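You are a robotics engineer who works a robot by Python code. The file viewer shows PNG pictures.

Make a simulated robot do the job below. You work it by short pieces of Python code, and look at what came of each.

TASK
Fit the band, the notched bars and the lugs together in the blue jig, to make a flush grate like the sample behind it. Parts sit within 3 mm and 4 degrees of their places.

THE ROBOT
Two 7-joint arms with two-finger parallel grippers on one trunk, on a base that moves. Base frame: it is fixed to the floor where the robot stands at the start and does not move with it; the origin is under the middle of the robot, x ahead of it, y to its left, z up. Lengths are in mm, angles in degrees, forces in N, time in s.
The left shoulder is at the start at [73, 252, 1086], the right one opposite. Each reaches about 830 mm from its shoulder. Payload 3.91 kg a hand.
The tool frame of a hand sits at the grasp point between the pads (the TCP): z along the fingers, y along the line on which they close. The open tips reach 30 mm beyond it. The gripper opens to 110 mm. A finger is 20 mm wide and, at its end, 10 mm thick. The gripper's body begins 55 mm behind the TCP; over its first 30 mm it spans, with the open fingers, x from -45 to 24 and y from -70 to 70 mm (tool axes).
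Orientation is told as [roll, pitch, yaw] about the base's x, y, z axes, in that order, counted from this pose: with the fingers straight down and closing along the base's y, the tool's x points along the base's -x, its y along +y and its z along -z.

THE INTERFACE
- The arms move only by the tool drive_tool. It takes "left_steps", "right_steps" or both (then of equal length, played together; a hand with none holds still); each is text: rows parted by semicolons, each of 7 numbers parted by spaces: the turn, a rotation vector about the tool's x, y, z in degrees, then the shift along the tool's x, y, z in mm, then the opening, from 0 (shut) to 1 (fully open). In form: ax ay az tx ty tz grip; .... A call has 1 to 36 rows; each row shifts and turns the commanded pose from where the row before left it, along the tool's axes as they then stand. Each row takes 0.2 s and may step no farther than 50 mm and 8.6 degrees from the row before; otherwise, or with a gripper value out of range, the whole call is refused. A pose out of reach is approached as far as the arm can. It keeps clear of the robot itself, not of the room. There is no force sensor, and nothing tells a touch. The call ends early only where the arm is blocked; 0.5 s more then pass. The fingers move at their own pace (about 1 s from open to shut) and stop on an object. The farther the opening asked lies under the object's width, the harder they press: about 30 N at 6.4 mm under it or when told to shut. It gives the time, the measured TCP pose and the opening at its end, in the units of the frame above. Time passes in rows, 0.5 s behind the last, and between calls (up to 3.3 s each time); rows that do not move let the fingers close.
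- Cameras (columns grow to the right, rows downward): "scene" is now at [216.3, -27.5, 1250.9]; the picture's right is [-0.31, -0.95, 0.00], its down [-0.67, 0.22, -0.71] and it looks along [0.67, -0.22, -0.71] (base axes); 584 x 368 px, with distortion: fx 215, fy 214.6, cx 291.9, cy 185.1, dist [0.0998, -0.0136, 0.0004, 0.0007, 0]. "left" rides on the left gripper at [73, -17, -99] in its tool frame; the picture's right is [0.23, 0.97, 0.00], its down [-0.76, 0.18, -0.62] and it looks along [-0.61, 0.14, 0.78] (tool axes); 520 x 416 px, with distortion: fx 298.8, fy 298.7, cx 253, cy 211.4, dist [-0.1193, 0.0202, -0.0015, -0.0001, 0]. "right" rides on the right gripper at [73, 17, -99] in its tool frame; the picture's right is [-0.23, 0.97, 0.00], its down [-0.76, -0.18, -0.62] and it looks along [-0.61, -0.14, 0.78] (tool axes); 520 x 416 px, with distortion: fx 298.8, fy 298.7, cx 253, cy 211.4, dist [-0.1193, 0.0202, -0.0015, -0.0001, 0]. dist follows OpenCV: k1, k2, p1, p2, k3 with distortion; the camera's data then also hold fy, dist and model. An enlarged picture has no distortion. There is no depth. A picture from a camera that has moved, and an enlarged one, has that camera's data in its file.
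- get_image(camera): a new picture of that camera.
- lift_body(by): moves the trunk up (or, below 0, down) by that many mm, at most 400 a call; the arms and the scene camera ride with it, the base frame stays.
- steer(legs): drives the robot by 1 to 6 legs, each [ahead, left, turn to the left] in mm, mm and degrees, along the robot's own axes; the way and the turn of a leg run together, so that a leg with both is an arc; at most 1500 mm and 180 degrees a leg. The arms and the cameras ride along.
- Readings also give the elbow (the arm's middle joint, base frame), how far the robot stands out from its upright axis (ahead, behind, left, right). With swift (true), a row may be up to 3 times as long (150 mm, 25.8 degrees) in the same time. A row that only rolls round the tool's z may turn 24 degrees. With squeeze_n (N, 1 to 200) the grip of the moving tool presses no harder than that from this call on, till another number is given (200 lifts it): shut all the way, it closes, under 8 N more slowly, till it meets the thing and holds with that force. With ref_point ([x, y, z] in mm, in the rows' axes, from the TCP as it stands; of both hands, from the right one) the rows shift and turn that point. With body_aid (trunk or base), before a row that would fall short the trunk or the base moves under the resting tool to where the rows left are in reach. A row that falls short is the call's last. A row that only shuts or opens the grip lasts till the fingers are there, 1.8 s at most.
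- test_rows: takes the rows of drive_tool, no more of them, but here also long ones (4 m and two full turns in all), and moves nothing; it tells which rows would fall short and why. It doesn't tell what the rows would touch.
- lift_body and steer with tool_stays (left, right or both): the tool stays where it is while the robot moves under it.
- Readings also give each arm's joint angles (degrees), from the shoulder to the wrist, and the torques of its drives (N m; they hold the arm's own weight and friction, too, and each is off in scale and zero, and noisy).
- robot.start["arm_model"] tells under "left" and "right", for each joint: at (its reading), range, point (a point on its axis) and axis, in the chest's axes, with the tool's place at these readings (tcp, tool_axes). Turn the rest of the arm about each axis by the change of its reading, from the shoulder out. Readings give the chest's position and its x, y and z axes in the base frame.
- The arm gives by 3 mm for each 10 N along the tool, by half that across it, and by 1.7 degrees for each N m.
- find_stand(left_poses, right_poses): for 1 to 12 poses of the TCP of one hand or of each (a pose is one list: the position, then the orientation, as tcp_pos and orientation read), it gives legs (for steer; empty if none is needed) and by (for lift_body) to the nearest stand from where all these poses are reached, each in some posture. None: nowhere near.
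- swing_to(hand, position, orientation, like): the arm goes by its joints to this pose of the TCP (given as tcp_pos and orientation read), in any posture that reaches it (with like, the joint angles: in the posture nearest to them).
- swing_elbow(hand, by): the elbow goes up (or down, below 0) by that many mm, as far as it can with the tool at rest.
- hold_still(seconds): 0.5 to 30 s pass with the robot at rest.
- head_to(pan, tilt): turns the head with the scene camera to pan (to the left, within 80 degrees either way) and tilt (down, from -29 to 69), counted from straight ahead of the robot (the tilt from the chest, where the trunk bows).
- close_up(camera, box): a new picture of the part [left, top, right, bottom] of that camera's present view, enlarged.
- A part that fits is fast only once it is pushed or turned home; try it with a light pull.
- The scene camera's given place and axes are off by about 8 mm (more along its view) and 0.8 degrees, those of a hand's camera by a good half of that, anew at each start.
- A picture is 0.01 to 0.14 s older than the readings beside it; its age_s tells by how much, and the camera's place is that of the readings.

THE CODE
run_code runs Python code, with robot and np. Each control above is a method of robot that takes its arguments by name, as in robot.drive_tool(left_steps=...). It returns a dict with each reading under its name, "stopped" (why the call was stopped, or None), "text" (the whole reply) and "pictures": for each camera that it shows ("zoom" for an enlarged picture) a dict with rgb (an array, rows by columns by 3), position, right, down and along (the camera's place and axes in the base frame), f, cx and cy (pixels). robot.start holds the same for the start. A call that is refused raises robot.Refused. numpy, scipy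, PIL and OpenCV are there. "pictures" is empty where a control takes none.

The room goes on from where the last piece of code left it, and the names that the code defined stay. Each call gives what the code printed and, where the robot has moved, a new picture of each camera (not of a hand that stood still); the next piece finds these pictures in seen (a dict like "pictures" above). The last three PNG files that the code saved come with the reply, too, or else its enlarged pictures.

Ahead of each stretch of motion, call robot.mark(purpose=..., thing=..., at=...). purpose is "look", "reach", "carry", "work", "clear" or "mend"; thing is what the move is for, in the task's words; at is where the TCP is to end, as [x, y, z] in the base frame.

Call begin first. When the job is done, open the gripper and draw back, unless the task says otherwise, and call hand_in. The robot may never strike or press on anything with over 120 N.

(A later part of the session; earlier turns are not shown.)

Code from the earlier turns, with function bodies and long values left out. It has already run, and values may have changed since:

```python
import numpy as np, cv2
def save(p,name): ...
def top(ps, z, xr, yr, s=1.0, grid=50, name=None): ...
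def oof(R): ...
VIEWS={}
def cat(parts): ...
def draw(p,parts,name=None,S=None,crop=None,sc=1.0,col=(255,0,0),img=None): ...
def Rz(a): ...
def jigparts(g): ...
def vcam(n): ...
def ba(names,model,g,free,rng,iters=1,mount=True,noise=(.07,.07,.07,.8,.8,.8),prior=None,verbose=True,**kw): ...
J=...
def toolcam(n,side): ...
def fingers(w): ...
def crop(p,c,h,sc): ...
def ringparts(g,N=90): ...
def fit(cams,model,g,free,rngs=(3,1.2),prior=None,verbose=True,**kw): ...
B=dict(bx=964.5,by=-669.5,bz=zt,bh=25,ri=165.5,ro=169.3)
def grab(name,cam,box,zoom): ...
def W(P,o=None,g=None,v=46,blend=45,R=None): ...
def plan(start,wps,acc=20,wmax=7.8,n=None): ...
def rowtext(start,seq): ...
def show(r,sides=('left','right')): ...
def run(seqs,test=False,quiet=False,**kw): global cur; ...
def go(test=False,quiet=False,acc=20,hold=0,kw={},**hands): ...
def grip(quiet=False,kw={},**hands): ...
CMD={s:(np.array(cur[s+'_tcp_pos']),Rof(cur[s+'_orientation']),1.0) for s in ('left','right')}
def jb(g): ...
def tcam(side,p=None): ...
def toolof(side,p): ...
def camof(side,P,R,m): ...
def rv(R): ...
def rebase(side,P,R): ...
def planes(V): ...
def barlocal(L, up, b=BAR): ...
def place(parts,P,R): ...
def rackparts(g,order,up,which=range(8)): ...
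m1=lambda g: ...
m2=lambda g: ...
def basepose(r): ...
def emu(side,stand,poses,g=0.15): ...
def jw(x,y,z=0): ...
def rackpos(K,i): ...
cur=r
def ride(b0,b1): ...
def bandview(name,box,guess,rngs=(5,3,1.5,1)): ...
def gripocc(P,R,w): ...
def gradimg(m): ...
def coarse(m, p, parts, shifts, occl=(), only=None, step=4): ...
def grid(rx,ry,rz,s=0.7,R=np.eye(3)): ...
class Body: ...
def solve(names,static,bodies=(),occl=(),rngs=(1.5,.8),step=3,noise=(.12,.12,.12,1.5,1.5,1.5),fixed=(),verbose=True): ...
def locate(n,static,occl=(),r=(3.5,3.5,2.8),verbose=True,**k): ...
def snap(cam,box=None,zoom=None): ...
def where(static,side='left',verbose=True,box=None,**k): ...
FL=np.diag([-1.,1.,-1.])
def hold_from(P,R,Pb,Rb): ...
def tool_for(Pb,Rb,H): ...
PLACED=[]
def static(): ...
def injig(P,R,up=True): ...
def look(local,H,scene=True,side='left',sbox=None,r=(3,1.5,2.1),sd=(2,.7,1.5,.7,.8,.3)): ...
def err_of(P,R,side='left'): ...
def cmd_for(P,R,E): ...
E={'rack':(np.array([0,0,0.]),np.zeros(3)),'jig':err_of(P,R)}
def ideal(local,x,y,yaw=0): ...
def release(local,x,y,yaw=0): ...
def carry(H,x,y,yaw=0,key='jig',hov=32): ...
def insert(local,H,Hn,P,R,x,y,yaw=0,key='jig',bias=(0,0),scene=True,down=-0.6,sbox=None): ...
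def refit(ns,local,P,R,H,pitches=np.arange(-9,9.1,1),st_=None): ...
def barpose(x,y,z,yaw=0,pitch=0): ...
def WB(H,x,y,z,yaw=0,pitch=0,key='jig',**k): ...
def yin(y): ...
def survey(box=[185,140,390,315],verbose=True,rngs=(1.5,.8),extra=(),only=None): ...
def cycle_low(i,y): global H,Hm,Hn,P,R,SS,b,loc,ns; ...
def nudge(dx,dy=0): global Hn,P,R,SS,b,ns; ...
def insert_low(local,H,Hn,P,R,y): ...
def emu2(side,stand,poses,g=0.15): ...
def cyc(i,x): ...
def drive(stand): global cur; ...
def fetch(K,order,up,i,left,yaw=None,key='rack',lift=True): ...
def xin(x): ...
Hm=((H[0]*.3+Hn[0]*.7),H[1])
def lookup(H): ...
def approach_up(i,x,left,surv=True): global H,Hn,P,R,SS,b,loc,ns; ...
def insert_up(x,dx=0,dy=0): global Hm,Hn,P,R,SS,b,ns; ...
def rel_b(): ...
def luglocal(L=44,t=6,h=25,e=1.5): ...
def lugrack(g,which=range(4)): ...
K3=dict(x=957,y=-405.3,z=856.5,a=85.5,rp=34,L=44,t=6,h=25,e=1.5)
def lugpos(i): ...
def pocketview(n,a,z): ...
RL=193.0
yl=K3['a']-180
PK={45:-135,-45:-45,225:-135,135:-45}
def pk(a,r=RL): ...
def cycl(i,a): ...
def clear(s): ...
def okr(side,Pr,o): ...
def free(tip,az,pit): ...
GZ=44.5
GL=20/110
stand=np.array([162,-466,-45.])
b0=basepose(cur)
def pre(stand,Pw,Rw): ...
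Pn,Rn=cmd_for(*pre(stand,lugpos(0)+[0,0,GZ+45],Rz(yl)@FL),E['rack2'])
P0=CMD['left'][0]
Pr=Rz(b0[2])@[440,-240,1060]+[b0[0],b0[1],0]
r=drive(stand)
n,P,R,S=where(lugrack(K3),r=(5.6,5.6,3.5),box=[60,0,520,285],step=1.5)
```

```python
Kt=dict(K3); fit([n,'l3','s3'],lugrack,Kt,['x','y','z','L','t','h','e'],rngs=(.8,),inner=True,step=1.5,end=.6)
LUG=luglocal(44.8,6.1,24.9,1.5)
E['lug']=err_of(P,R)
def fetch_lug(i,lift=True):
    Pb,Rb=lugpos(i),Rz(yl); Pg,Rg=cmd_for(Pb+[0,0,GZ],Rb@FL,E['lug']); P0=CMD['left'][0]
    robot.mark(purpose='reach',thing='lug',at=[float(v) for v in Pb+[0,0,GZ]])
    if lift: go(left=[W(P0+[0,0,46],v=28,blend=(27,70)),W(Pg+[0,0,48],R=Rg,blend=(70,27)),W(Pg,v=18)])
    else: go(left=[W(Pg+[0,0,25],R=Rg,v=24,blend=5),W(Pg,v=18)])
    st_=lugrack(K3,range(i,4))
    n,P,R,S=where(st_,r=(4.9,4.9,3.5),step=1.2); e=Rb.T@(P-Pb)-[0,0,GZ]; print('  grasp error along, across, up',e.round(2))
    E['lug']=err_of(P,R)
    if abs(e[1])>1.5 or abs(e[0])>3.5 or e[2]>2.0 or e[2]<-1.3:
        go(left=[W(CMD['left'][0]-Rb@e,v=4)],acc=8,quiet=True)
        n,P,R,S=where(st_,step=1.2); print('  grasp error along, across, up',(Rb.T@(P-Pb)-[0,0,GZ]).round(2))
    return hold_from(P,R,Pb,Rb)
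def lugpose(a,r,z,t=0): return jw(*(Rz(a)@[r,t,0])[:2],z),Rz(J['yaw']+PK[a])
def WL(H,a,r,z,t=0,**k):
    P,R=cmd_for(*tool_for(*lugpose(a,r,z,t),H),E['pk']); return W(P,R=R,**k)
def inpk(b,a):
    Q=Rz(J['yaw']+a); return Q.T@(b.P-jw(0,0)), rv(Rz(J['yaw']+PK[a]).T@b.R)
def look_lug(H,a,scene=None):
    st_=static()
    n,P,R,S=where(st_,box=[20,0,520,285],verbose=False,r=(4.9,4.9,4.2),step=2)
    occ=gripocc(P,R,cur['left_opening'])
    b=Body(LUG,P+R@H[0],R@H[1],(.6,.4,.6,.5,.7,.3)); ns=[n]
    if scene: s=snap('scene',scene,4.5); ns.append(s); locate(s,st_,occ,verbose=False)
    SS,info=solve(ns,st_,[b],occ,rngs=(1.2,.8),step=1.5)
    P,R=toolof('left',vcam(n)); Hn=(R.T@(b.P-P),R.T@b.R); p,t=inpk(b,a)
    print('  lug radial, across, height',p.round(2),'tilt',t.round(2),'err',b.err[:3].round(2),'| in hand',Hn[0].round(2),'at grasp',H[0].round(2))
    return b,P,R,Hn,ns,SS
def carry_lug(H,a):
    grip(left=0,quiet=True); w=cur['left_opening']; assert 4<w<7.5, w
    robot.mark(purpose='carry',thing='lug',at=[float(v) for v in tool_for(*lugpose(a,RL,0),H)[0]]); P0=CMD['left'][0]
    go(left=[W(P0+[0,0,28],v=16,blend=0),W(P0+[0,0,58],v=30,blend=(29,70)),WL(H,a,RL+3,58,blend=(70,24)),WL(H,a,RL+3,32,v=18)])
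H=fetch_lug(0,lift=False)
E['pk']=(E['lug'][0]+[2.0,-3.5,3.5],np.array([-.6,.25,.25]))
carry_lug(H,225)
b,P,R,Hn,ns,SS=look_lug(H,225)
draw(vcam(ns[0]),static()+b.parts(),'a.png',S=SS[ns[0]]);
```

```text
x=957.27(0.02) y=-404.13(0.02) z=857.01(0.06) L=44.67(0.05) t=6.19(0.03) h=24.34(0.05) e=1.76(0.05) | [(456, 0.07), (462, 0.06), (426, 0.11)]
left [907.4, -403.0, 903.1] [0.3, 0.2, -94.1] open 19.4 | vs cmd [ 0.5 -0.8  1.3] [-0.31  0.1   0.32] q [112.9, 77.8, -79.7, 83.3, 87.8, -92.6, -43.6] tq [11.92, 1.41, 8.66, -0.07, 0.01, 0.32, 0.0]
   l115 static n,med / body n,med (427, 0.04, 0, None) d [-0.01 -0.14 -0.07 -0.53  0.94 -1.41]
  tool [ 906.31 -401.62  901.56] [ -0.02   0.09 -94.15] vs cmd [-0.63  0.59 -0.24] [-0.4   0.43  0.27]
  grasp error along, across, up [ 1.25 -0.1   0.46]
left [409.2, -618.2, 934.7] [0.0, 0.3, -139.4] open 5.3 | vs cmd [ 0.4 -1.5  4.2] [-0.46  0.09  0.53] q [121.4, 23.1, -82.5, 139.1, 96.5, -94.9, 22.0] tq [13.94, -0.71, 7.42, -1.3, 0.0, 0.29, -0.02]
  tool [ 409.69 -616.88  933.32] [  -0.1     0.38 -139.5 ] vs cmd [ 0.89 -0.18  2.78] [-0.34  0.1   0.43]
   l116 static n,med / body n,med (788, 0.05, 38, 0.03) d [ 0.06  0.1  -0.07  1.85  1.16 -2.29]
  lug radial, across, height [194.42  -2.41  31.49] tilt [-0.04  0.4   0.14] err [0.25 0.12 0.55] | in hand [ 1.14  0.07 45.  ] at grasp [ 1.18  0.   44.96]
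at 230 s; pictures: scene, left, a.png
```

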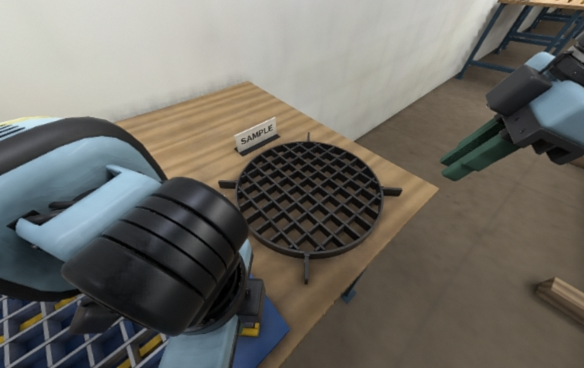

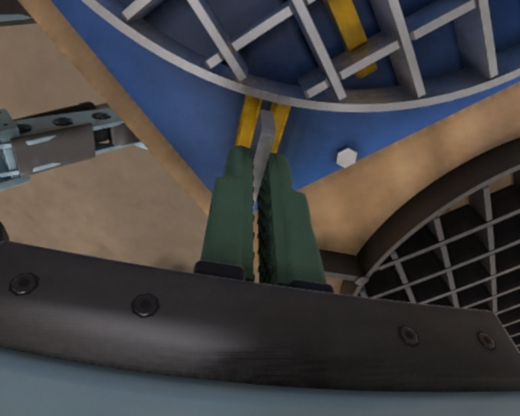

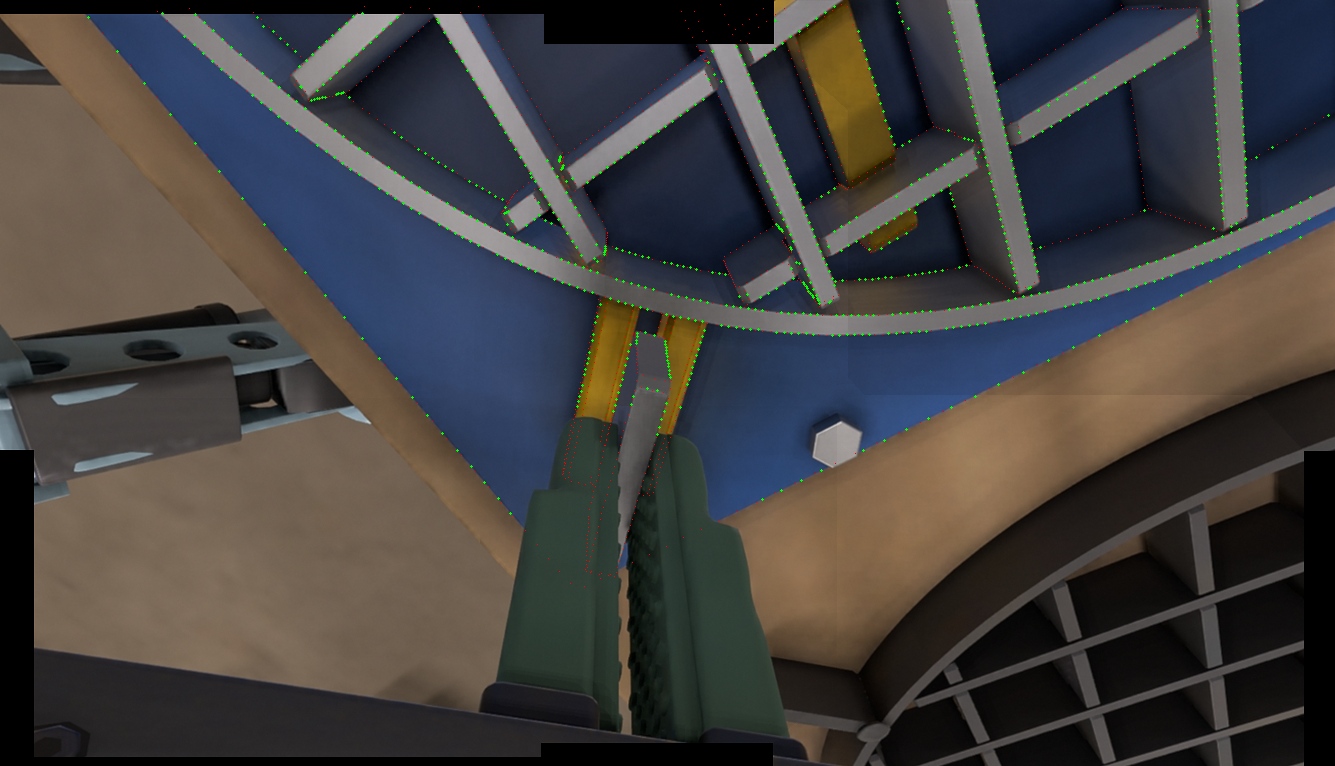

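```python
def insert_lug(a,scene=None):
    global b,P,R,Hn,ns,SS,Hm
    p,t=inpk(b,a); assert abs(p[0]-RL-3)<5 and abs(p[1])<5 and abs(p[2]-32)<5 and np.abs(t).max()<1.3 and np.abs(Hn[0]-H[0]).max()<1
    E2=err_of(P,R); E0=E['pk']; E['pk']=(E2[0]*.85+E0[0]*.15,E2[1]*.6+E0[1]*.4)
    Hm=((H[0]+Hn[0])/2,H[1])
    robot.mark(purpose='carry',thing='lug',at=[float(v) for v in tool_for(*lugpose(a,RL,0),Hm)[0]])
    go(left=[WL(Hm,a,RL+2.2,28,v=5,blend=1),WL(Hm,a,RL+2.2,21.5,v=5,blend=1.5),WL(Hm,a,RL-.2,17,v=4.5,blend=1.5),WL(Hm,a,RL-.2,-1.0,v=4.5)],acc=8)
    b,P,R,Hn,ns,SS=look_lug(Hm,a,scene)
insert_lug(225)
draw(vcam(ns[0]),b.parts(),'a.png',sc=2,crop=[400,100,950,600]);
```

```text
left [412.6, -617.1, 901.8] [-0.1, 0.1, -139.9] open 5.3 | vs cmd [ 1.  -0.2  3.8] [-0.36  0.21  0.14] q [117.7, 24.1, -86.6, 139.5, 89.9, -93.5, 20.6] tq [13.65, -1.55, 6.29, -0.85, -0.14, 0.24, -0.02]
  tool [ 412.9  -617.43  901.59] [   0.02    0.05 -139.86] vs cmd [ 1.25 -0.51  3.63] [-0.48  0.18  0.19]
   l117 static n,med / body n,med (711, 0.06, 9, 0.04) d [-0.02  0.1  -0.09  1.45  0.03 -0.55]
  lug radial, across, height [192.64   0.16  -0.19] tilt [ 0.01  0.04 -0.19] err [0.4  0.23 0.56] | in hand [ 1.08  0.03 44.94] at grasp [ 1.16  0.04 44.98]
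at 232 s; pictures: scene, left, a.png
```

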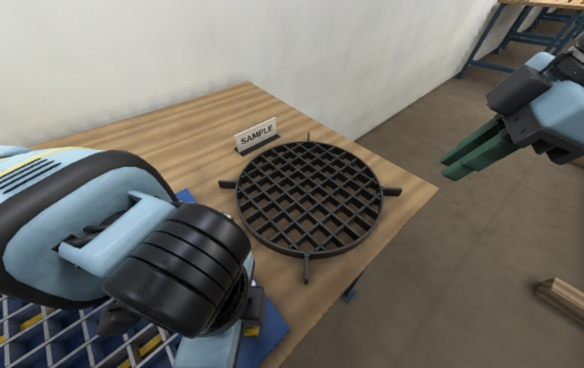

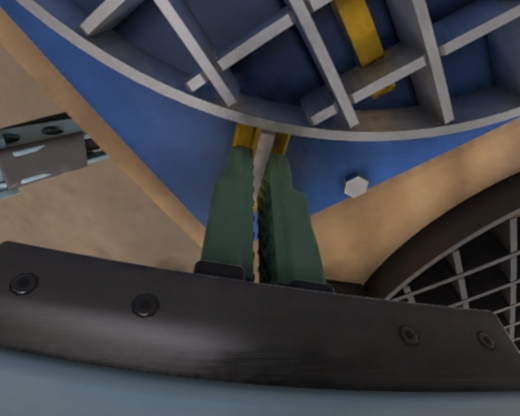

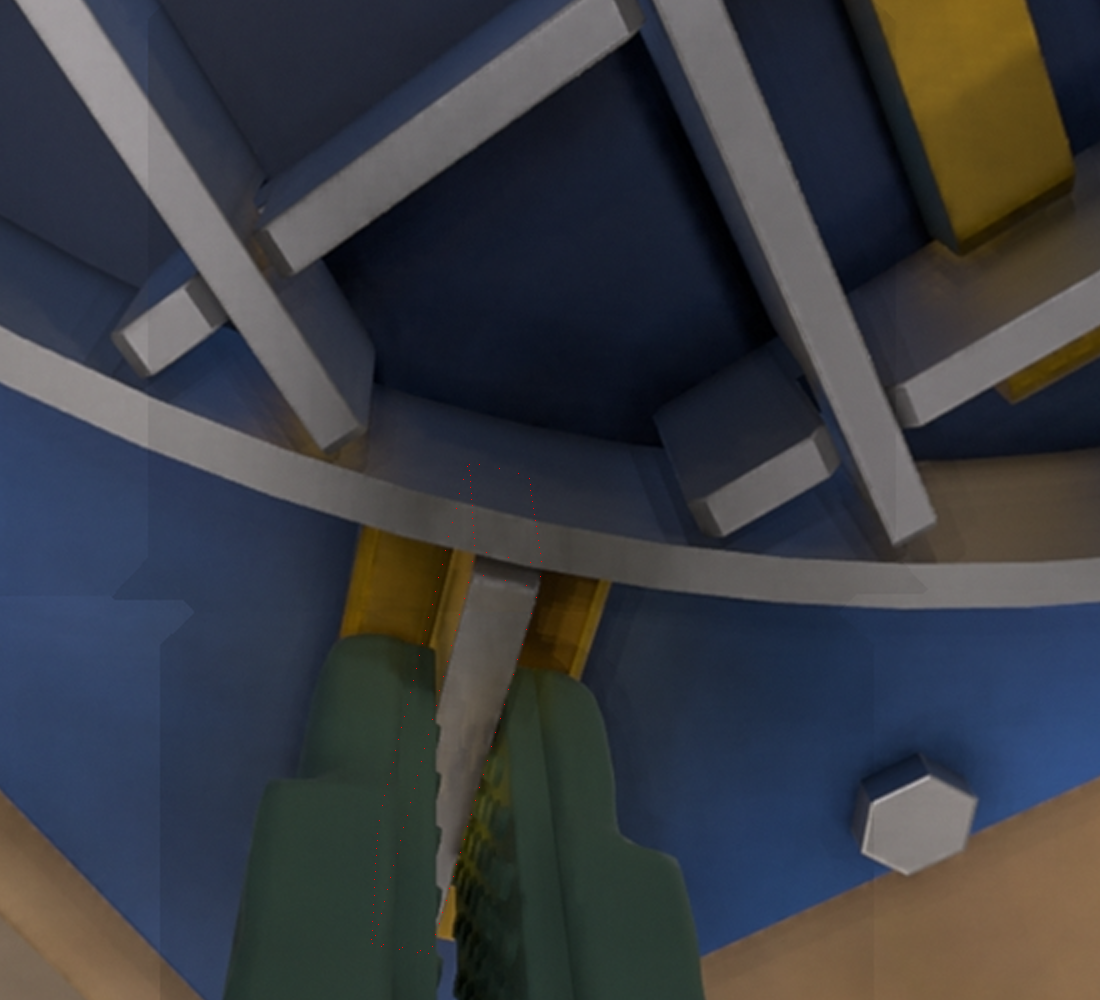

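```python
def rel_lug(a):
    p,t=inpk(b,a); assert abs(p[2])<1.2 and abs(p[0]-RL)<1.3 and abs(p[1])<1
    robot.mark(purpose='clear',thing='lug',at=[float(v) for v in CMD['left'][0]+[0,0,45]])
    grip(left=GL,quiet=True); PLACED.append(Body(LUG,*lugpose(a,p[0],0,p[1])))
rel_lug(225)
H=fetch_lug(1)
E['pk']=(E['lug'][0]+[1.5,-0.5,3.0],np.array([-.4,.25,.25]))
carry_lug(H,-45)
b,P,R,Hn,ns,SS=look_lug(H,-45)
insert_lug(-45)
draw(vcam(ns[0]),b.parts(),'a.png',sc=2,crop=[400,100,950,600]);
```

```text
left [941.9, -403.7, 901.9] [0.2, -0.1, -94.5] open 19.9 | vs cmd [ 0.9 -0.2  0.6] [-0.51  0.24  0.04] q [115.2, 73.3, -80.9, 72.5, 87.4, -92.7, -50.2] tq [13.89, 0.41, 8.58, -0.56, -0.07, 0.16, -0.07]
   l118 static n,med / body n,med (336, 0.04, 0, None) d [-0.03 -0.13 -0.08 -0.23  0.8  -0.65]
  tool [ 940.2  -401.69  900.66] [ -0.03  -0.2  -94.47] vs cmd [-0.78  1.8  -0.68] [-0.6   0.48  0.07]
  grasp error along, across, up [-1.2  -0.24 -0.44]
left [685.8, -640.7, 933.2] [0.1, -0.3, -49.5] open 5.1 | vs cmd [-0.1  1.1  2.6] [-0.41  0.11  0.43] q [117.7, 50.7, -80.3, 108.9, 90.4, -97.6, 53.7] tq [16.28, -0.33, 9.01, -0.33, -0.08, 0.36, 0.02]
  tool [ 686.49 -639.79  932.16] [ -0.12  -0.25 -49.63] vs cmd [0.6  2.02 1.58] [-0.51  0.31  0.3 ]
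   l119 static n,med / body n,med (948, 0.07, 49, 0.09) d [ 0.18 -0.18 -0.09  1.06  1.86  0.09]
  lug radial, across, height [195.58   0.29  31.13] tilt [-0.12 -0.07  0.02] err [0.27 0.13 0.55] | in hand [-1.21  0.01 44.21] at grasp [-1.04  0.   44.06]
left [685.2, -640.3, 901.8] [0.1, -0.3, -49.5] open 5.1 | vs cmd [ 1.3 -0.4  3.5] [-0.47  0.16  0.46] q [114.3, 51.1, -81.5, 109.6, 87.2, -94.7, 53.6] tq [14.44, -0.64, 8.12, -0.44, -0.01, 0.45, -0.06]
  tool [ 684.82 -638.79  901.59] [ -0.05  -0.23 -49.65] vs cmd [0.96 1.13 3.32] [-0.51  0.32  0.31]
   l120 static n,med / body n,med (870, 0.07, 11, 0.06) d [ 0.15 -0.08 -0.03 -0.12  1.18  0.28]
  lug radial, across, height [193.92  -0.38   0.69] tilt [0.01 0.18 0.05] err [0.39 0.23 0.55] | in hand [-1.43 -0.09 44.06] at grasp [-1.13  0.01 44.14]
at 242 s; pictures: scene, left, a.png
```

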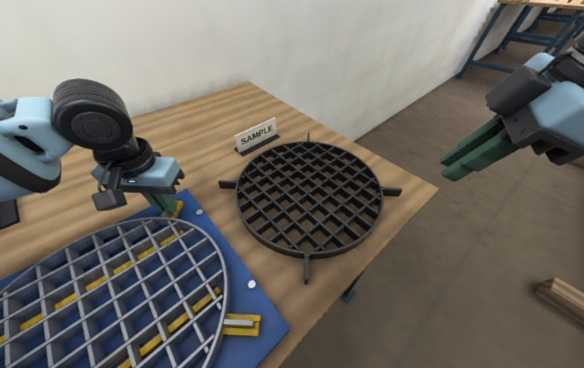

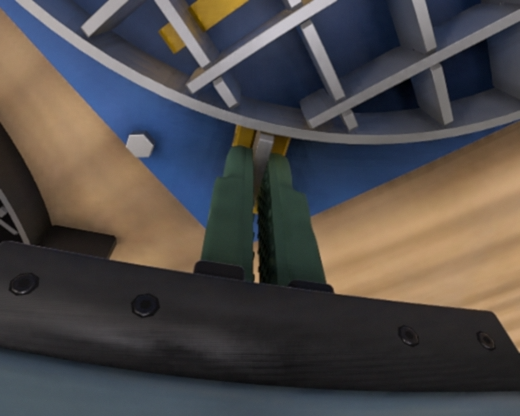

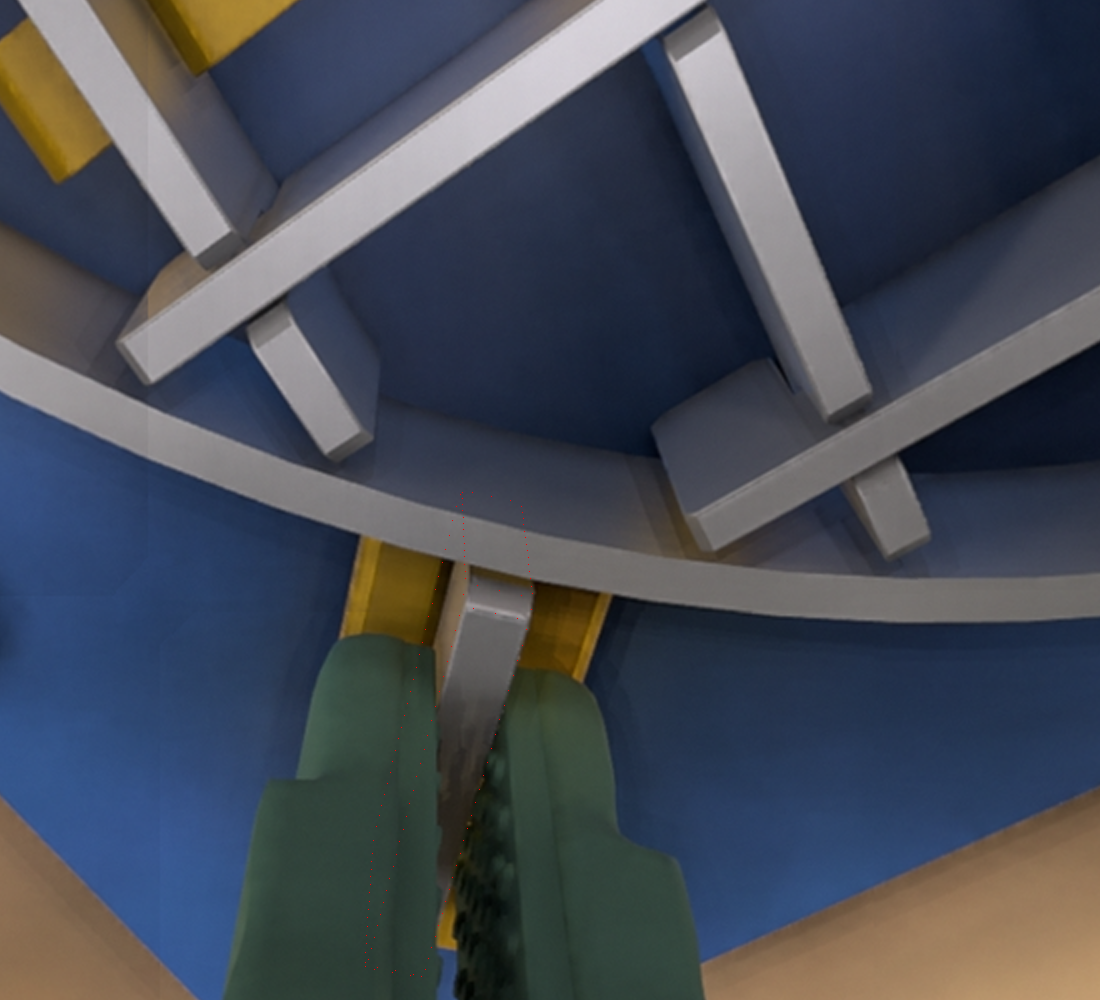

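```python
rel_lug(-45)
H=fetch_lug(2)
E['pk']=(E['lug'][0]+[1.0,0,2.0],np.array([-.5,.3,.25]))
carry_lug(H,45)
b,P,R,Hn,ns,SS=look_lug(H,45)
draw(vcam(ns[0]),static()+b.parts(),'b.png',S=SS[ns[0]],sc=.8);
insert_lug(45)
draw(vcam(ns[0]),b.parts(),'a.png',sc=2,crop=[400,100,950,600]);
```

```text
left [975.5, -406.0, 902.3] [0.2, 0.1, -94.2] open 20.0 | vs cmd [0.5 1.2 0.5] [-0.51  0.27  0.14] q [116.0, 66.7, -81.6, 59.0, 86.0, -92.4, -57.0] tq [15.07, 0.46, 7.94, -0.02, -0.02, 0.17, 0.02]
   l121 static n,med / body n,med (213, 0.05, 0, None) d [-0.01 -0.05 -0.1   0.79  0.39 -0.68]
  tool [ 975.34 -405.24  899.84] [  0.22   0.16 -94.15] vs cmd [ 0.37  1.99 -1.94] [-0.45  0.25  0.19]
  grasp error along, across, up [-0.27  1.13 -1.26]
left [709.3, -366.8, 932.2] [0.1, 0.1, -139.6] open 5.2 | vs cmd [0.5 0.2 0.2] [-0.62  0.28  0.33] q [115.4, 102.0, -77.7, 131.2, 95.3, -94.4, -65.0] tq [4.29, 0.66, 7.98, -1.49, -0.03, 0.29, -0.05]
  tool [ 709.4  -365.15  930.88] [  -0.02    0.07 -139.69] vs cmd [ 0.56  1.82 -1.14] [-0.55  0.38  0.24]
   l122 static n,med / body n,med (661, 0.07, 48, 0.1) d [-0.06 -0.11 -0.05  0.49  0.1   0.08]
  lug radial, across, height [195.41   0.29  30.57] tilt [ 0.26 -0.01 -0.04] err [0.29 0.13 0.55] | in hand [-0.2   0.12 43.48] at grasp [-0.39  0.   43.24]
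left [707.7, -368.7, 901.1] [0.2, 0.2, -139.6] open 5.2 | vs cmd [0.7 0.2 1. ] [-0.65  0.19  0.32] q [112.0, 101.9, -80.9, 132.1, 91.4, -89.1, -64.1] tq [4.08, -0.08, 7.74, 0.06, 0.46, 0.61, 0.0]
  tool [ 706.77 -368.25  900.49] [   0.01    0.26 -139.62] vs cmd [-0.2   0.67  0.35] [-0.47  0.27  0.3 ]
   l123 static n,med / body n,med (360, 0.09, 9, 0.08) d [ 0.18 -0.02 -0.01  0.2   0.31  0.93]
  lug radial, across, height [191.43  -0.26   0.24] tilt [0.06 0.1  0.07] err [0.41 0.25 0.56] | in hand [-0.3  -0.02 43.38] at grasp [-0.3   0.06 43.36]
at 252 s; pictures: scene, left, b.png, a.png
```

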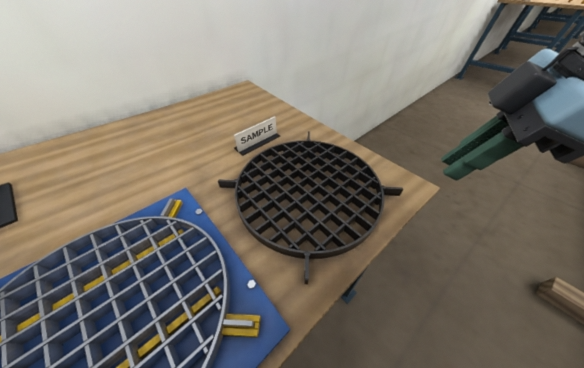

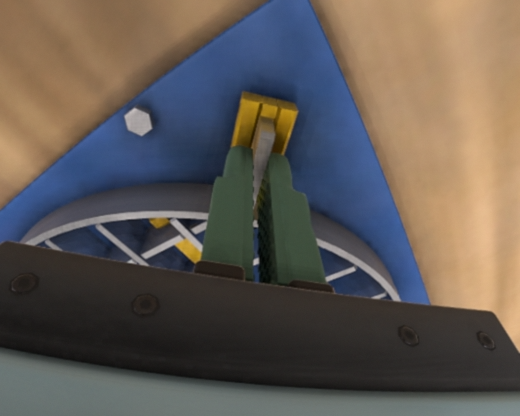

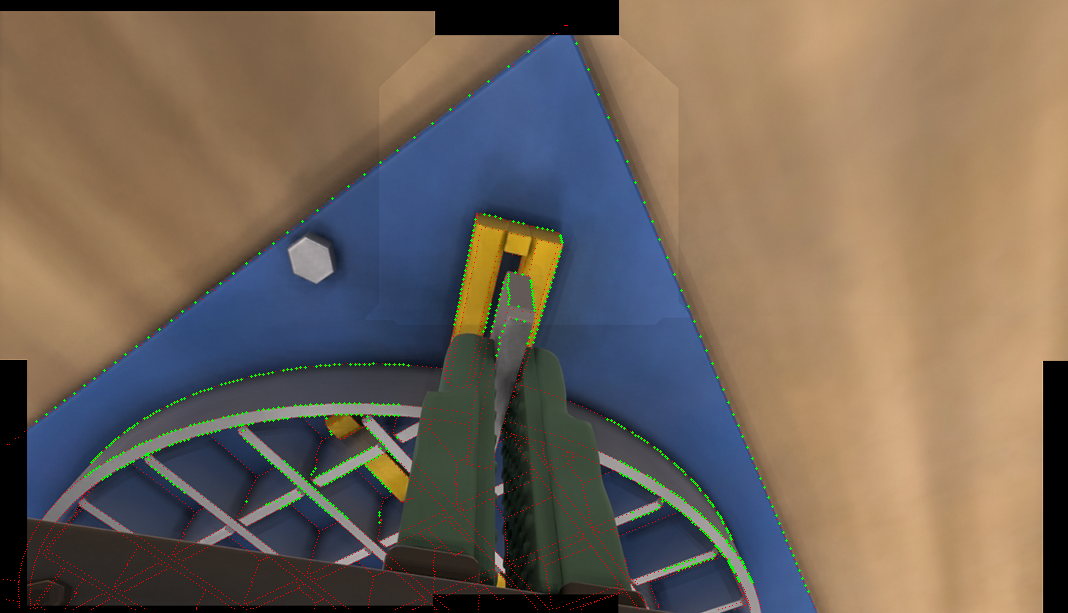

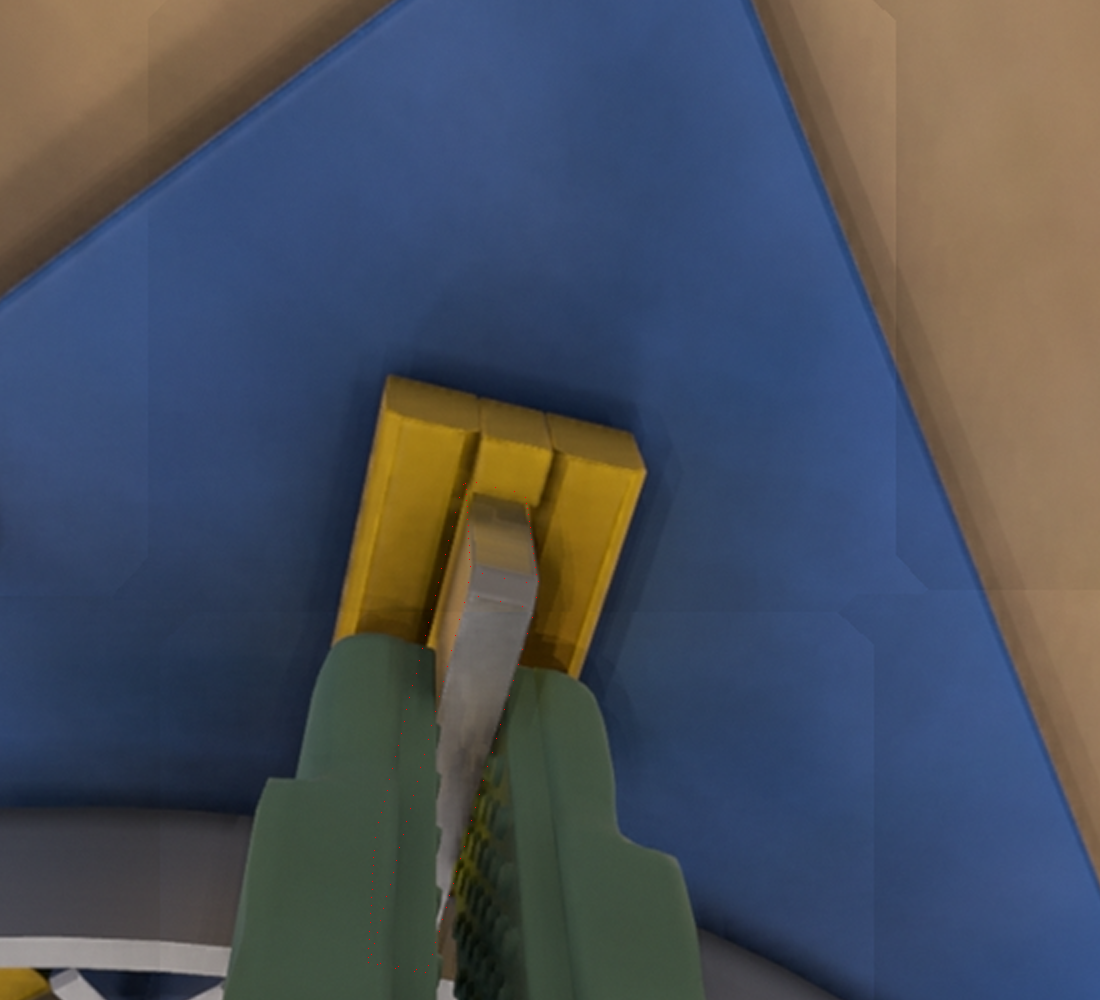

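```python
def rel_lug(a):
    p,t=inpk(b,a); assert abs(p[2])<1.2 and abs(p[0]-RL)<1.8 and abs(p[1])<1
    robot.mark(purpose='clear',thing='lug',at=[float(v) for v in CMD['left'][0]+[0,0,45]])
    grip(left=GL,quiet=True); PLACED.append(Body(LUG,*lugpose(a,p[0],0,p[1])))
rel_lug(45)
E['lug']=(np.array([0.2,1.9,-1.6]),np.array([-.5,.3,.18]))
H=fetch_lug(3)
s=snap('scene',[0,185,300,368],4); locate(s,jigparts(J),verbose=True)
bb=Body(ringparts(dict(B,bx=0,by=0,bz=0)),[B['bx'],B['by'],B['bz']],np.eye(3),(1,1,.3,.1,.1,.001))
solve([s],[(V,'_'+t) for V,t in jigparts(J)],[bb],fixed=[s],rngs=(1.5,1,.8)); print(injig(bb.P,bb.R))
fin=np.array([70,-490,-4.7])
q=pk(135); print(emu2('left',fin,[[q[0],q[1],955,0,0,J['yaw']-45],[q[0],q[1],900,0,0,J['yaw']-45],[q[0],q[1],960,0,0,J['yaw']-45],[450,-180,1050,0,0,-30]]))
```

```text
left [1007.9, -410.1, 902.8] [0.1, 0.2, -94.5] open 20.1 | vs cmd [ 0.1 -0.2  0.1] [-0.31  0.19 -0.05] q [115.7, 58.2, -77.5, 41.5, 81.8, -93.6, -66.6] tq [16.43, 0.69, 6.26, 0.5, 0.09, 0.33, 0.03]
   l124 static n,med / body n,med (137, 0.03, 0, None) d [-0.   -0.03 -0.02 -0.5   1.4  -1.08]
  tool [1005.71 -408.51  903.56] [  0.06   0.13 -94.57] vs cmd [-2.13  1.35  0.86] [-0.38  0.23 -0.12]
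  grasp error along, across, up [ 0.72 -2.28  2.46]
   l125 static n,med / body n,med (124, 0.03, 0, None) d [ 0.   -0.   -0.01 -1.33  0.06 -2.13]
  tool [1008.8  -407.72  901.12] [  0.06   0.08 -94.59] vs cmd [-1.37  1.58  0.88] [-0.42  0.23 -0.14]
  grasp error along, across, up [-0.29  0.74  0.02]
   s126 static n,med / body n,med (166, 0.08, 0, None) d [ 0.04 -0.11  0.06 -0.24  1.39  0.2 ]
   s126 static n,med / body n,med (0, None, 377, 0.04) d [ 0.04 -0.11  0.06 -0.24  1.39  0.2 ]
(array([-0.63005125,  0.13560847, -0.18568087]), array([ 0.00601741, -0.06046767,  4.68046476]), np.float64(0.0))
ok
at 256 s; pictures: scene, left, 1666_zoom.png, 1667_zoom.png, 1668_zoom.png
```

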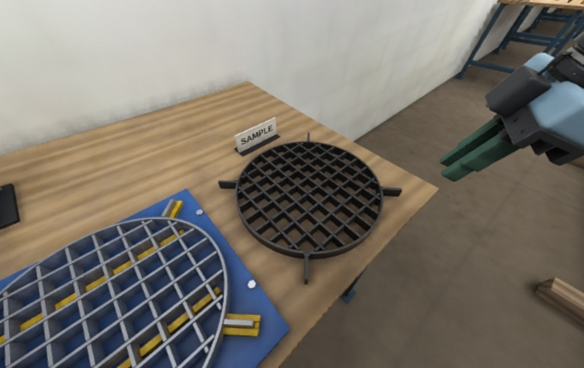

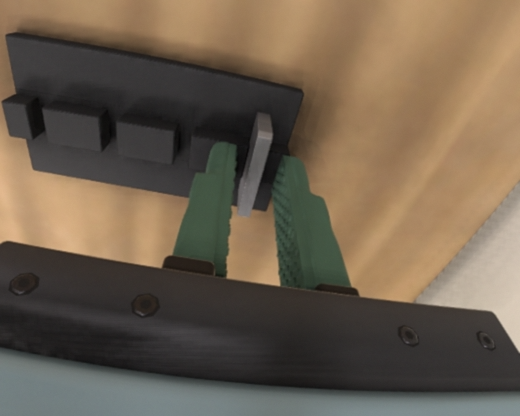

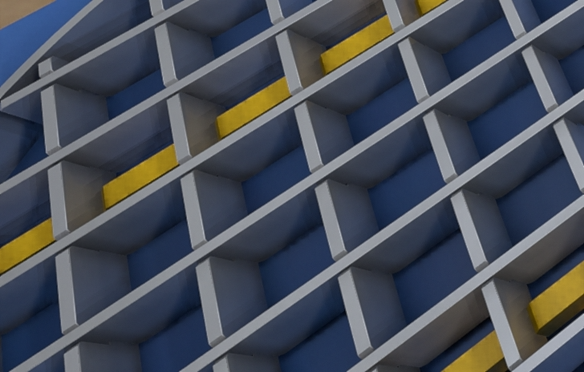

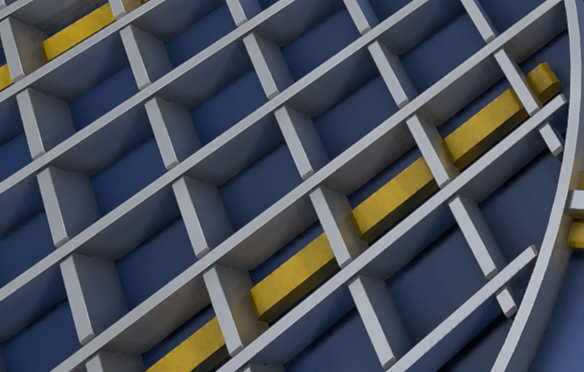

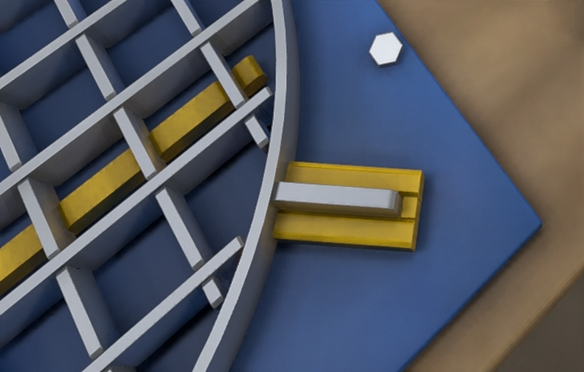

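```python
B.update(bx=bb.P[0],by=bb.P[1])
grip(left=0,quiet=True); w=cur['left_opening']; print(w); assert 4<w<7.5
robot.mark(purpose='carry',thing='lug',at=[float(v) for v in tool_for(*lugpose(135,RL,0),H)[0]]); P0=CMD['left'][0]
E['pk']=(np.array([0.5,0.8,1.5]),np.array([-.5,.3,.25]))
Pn,Rn=cmd_for(*pre(fin,*tool_for(*lugpose(135,RL+3,48),H)),E['pk']); print(Pn,oof(Rn))
go(left=[W(P0+[0,0,28],v=16,blend=0),W(P0+[0,0,54],v=30,blend=(25,70)),W(Pn,R=Rn)])
b0=basepose(cur); r=drive(fin); Q=Rz(basepose(r)[2]-b0[2]); E['pk']=(Q@E['pk'][0],Q@E['pk'][1])
b,P,R,Hn,ns,SS=look_lug(H,135,scene=[150,200,300,320])
draw(vcam(ns[0]),static()+b.parts(),'b.png',S=SS[ns[0]],sc=.8);
```

```text
4.8
[ 533.01299    -588.48758939  947.85086858] [  0.29746071   0.58215559 -90.41511391]
left [536.2, -589.2, 950.7] [0.1, 0.4, -90.3] open 4.8 | vs cmd [ 3.2 -0.7  2.8] [-0.18  0.2   0.12] q [121.3, 48.4, -79.7, 136.6, 98.7, -97.3, 43.6] tq [12.86, -1.43, 7.63, -1.35, -0.02, 0.34, 0.03]
base [  71.4 -490.    -4.3] None
left [434.9, -338.3, 951.6] [0.0, 0.4, -49.6] open 4.8 | vs cmd [1.1 1.7 3.7] [-0.33  0.11 -0.04] q [121.3, 48.4, -79.7, 136.7, 98.6, -97.3, 43.6] tq [13.63, -1.57, 7.62, -1.56, 0.07, 0.26, -0.05]
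right [491.2, -763.7, 1059.5] [-0.3, -19.7, 65.1] open 16.7 | vs cmd [-1.2  0.2 -0.5] [-0.39 -0.13 -0.26] q [113.6, 58.7, -53.3, 119.2, 104.9, -98.9, -6.1] tq [12.67, 2.1, 7.34, -0.36, 0.03, 0.36, -0.01]
  tool [ 434.34 -338.4   949.86] [ -0.1    0.22 -49.49] vs cmd [0.52 1.57 2.01] [-0.54  0.06  0.08]
   l127 static n,med / body n,med (864, 0.15, 49, 0.06) d [-0.15 -0.04  0.03 -1.93  0.24  0.44]
   s128 static n,med / body n,med (2176, 0.11, 0, None) d [-0.05  0.01 -0.03 -0.34 -0.85 -0.39]
  lug radial, across, height [198.47  -3.36  48.58] tilt [-0.04  0.29  0.15] err [0.33 0.17 0.56] | in hand [-0.58  0.34 44.54] at grasp [-0.36  0.   44.51]
at 263 s; pictures: scene, right, left, b.png
```

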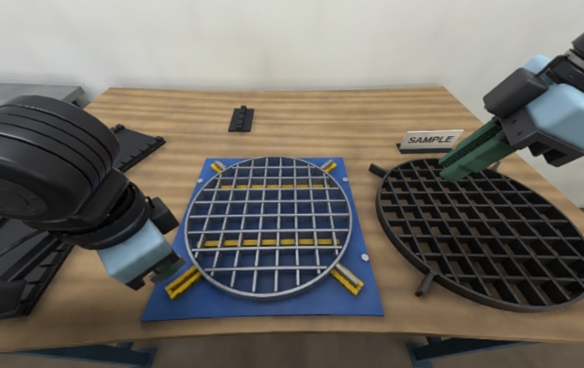

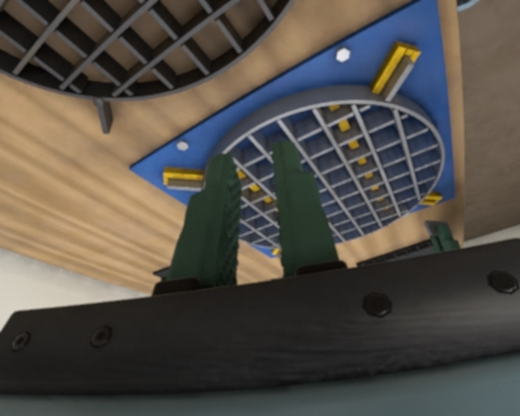

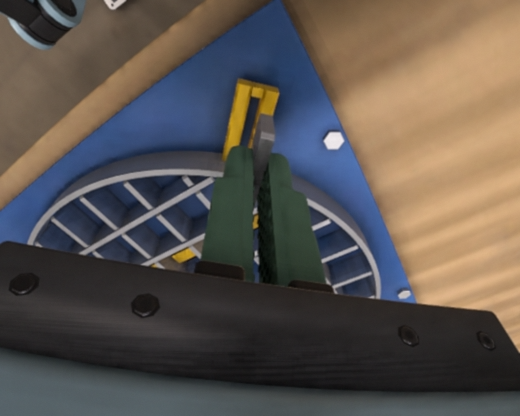

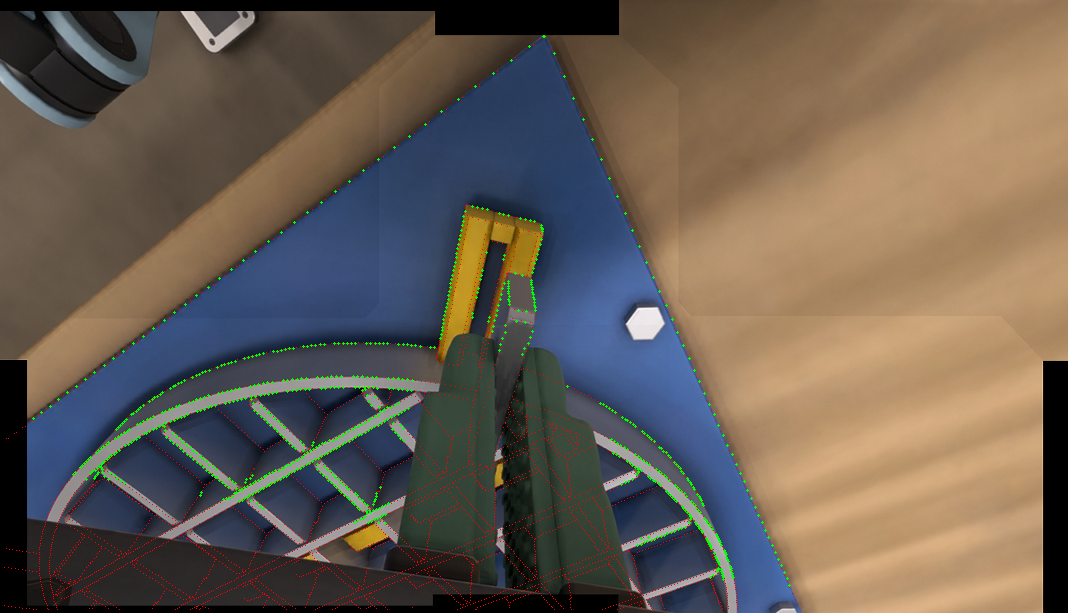

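```python
a=135; E['pk']=err_of(P,R); Hm=((H[0]+Hn[0])/2,H[1])
go(left=[WL(Hm,a,RL+2.5,30,v=14,blend=3),WL(Hm,a,RL+2.5,22.5,v=7,blend=2),WL(Hm,a,RL+.7,17,v=5)],acc=10)
b,P,R,Hn,ns,SS=look_lug(Hm,a)
```

```text
left [435.1, -345.3, 920.1] [0.0, 0.4, -49.5] open 4.8 | vs cmd [0.6 0.4 3.8] [-0.31  0.21  0.27] q [117.4, 47.5, -82.5, 136.8, 92.7, -95.4, 44.1] tq [13.6, -0.59, 7.54, -0.73, -0.02, 0.36, -0.04]
  tool [ 434.96 -344.8   918.87] [ -0.12   0.32 -49.49] vs cmd [0.5  0.95 2.62] [-0.45  0.26  0.28]
   l129 static n,med / body n,med (543, 0.13, 46, 0.02) d [ 0.04 -0.09 -0.11  0.37  0.35 -0.24]
  lug radial, across, height [193.26   0.3   17.57] tilt [-0.16  0.43  0.15] err [0.32 0.16 0.56] | in hand [-0.49  0.31 44.43] at grasp [-0.47  0.17 44.53]
at 264 s; pictures: scene, left, 1692_zoom.png, 1693_zoom.png, 1694_zoom.png
```

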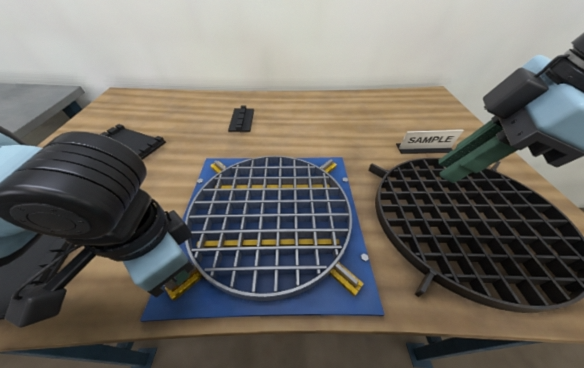

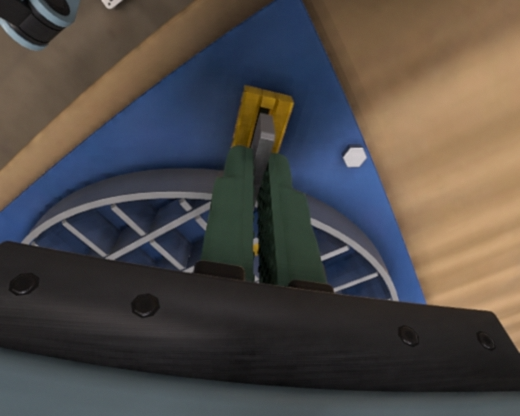

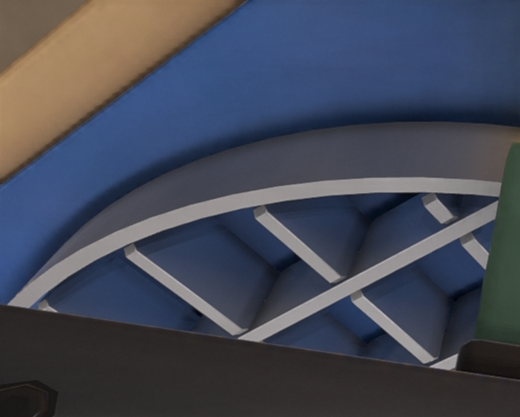

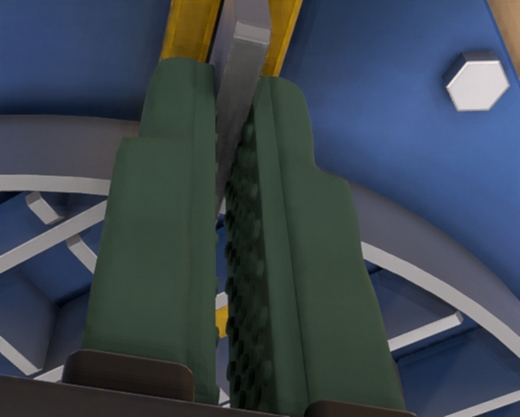

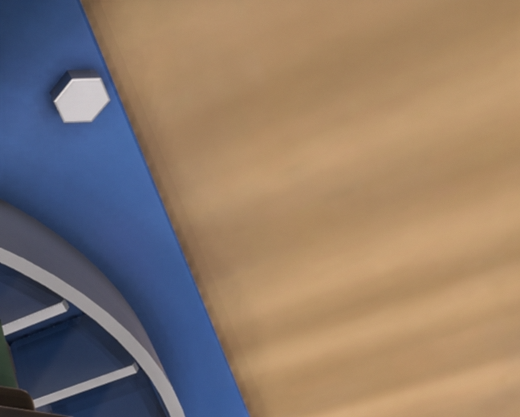

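```python
go(left=[W(CMD['left'][0]+[0,0,-18.8],v=4.5)],acc=8)
b,P,R,Hn,ns,SS=look_lug(Hm,a)
```

```text
left [436.4, -345.6, 900.2] [0.1, 0.3, -49.6] open 4.8 | vs cmd [1.9 0.1 2.7] [-0.32  0.07  0.17] q [115.0, 47.7, -84.1, 137.1, 88.9, -94.1, 44.0] tq [12.76, -0.39, 6.75, 0.59, 0.48, 0.24, 0.05]
  tool [ 435.35 -345.04  899.28] [ -0.1    0.27 -49.53] vs cmd [0.89 0.71 1.82] [-0.48  0.21  0.24]
   l130 static n,med / body n,med (343, 0.06, 10, 0.05) d [ 0.2  -0.02 -0.15  0.83  1.    0.41]
  lug radial, across, height [192.69   0.21  -2.01] tilt [-0.15  0.31  0.13] err [0.38 0.23 0.56] | in hand [-0.58  0.26 44.46] at grasp [-0.47  0.17 44.53]
at 266 s; pictures: scene, left, 1701_zoom.png, 1702_zoom.png, 1703_zoom.png
```

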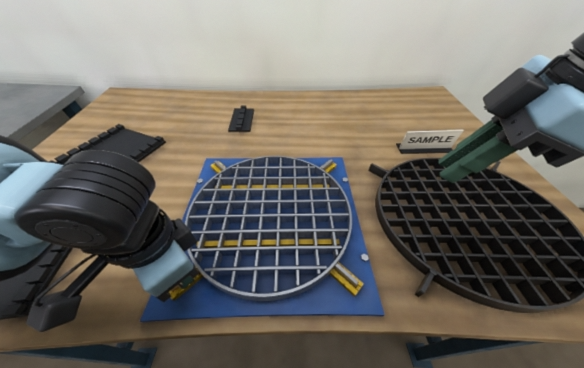

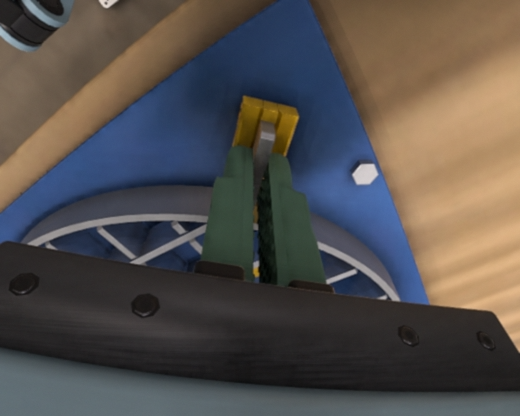

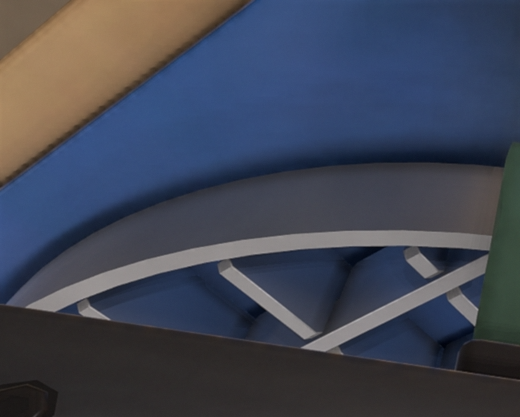

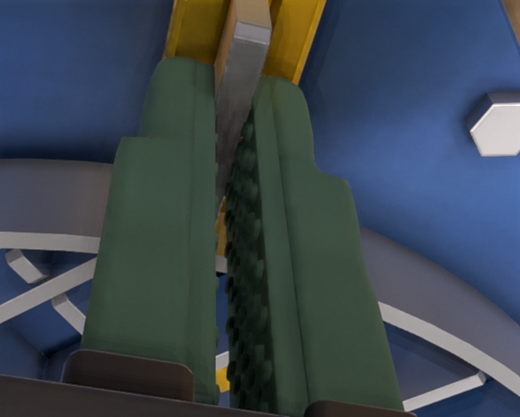

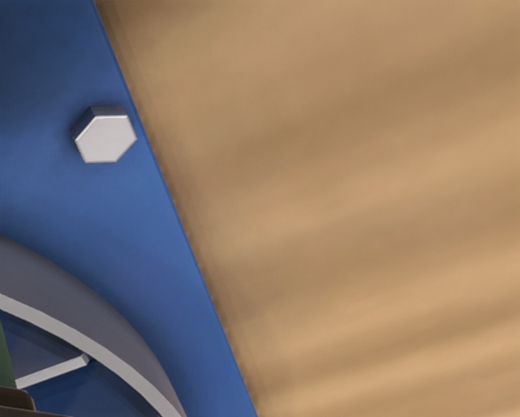

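```python
P0=CMD['left'][0]; Pe=np.array([430,-215,1060.])
robot.mark(purpose='clear',thing='lug',at=[float(v) for v in Pe])
grip(left=GL,quiet=True); PLACED.append(Body(LUG,*lugpose(135,192.9,0,0.2)))
r=go(left=[W(P0+[0,0,60],v=22,blend=(30,60)),W(Pe,g=1.0)],right=[W(CMD['right'][0],g=1.0)])
sF=snap('scene',[135,140,395,325],5.5); lF=snap('left',[0,60,520,290],4); rF=snap('right',[120,0,480,290],4)
for n in (sF,lF,rF): locate(n,static(),r=(3.5,3.5,2.8))
save(VIEWS[sF]['m']['rgb'],'a.png')
top(vcam(sF),J['z']+25,[350,780],[-710,-280],s=2.3,grid=0,name='b.png')
save(VIEWS[rF]['m']['rgb'],'c.png')
```

```text
left [429.7, -213.0, 1060.1] [0.2, 0.3, -49.8] open 109.7 | vs cmd [-0.3  2.   0.1] [-0.26 -0.   -0.03] q [129.7, 69.7, -66.1, 132.6, 115.8, -111.5, 23.0] tq [10.5, -2.67, 6.85, -2.96, 0.06, 0.18, 0.0]
right [491.2, -764.0, 1059.5] [-0.2, -19.7, 65.1] open 108.0 | vs cmd [-1.2 -0.1 -0.5] [-0.35 -0.04 -0.23] q [113.0, 58.9, -53.5, 119.3, 104.6, -98.5, -6.3] tq [13.5, 0.93, 6.9, -0.72, 0.03, 0.24, 0.02]
   s131 static n,med / body n,med (3336, 0.12, 0, None) d [-0.05 -0.03 -0.01  0.06 -0.78  0.06]
   l132 static n,med / body n,med (1181, 0.11, 0, None) d [-0.1   0.   -0.   -0.06  1.68  0.12]
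   r133 static n,med / body n,med (3111, 0.13, 0, None) d [ 0.08  0.03 -0.06 -0.49  1.29  0.  ]
at 268 s; pictures: scene, right, left, a.png, b.png, c.png
```

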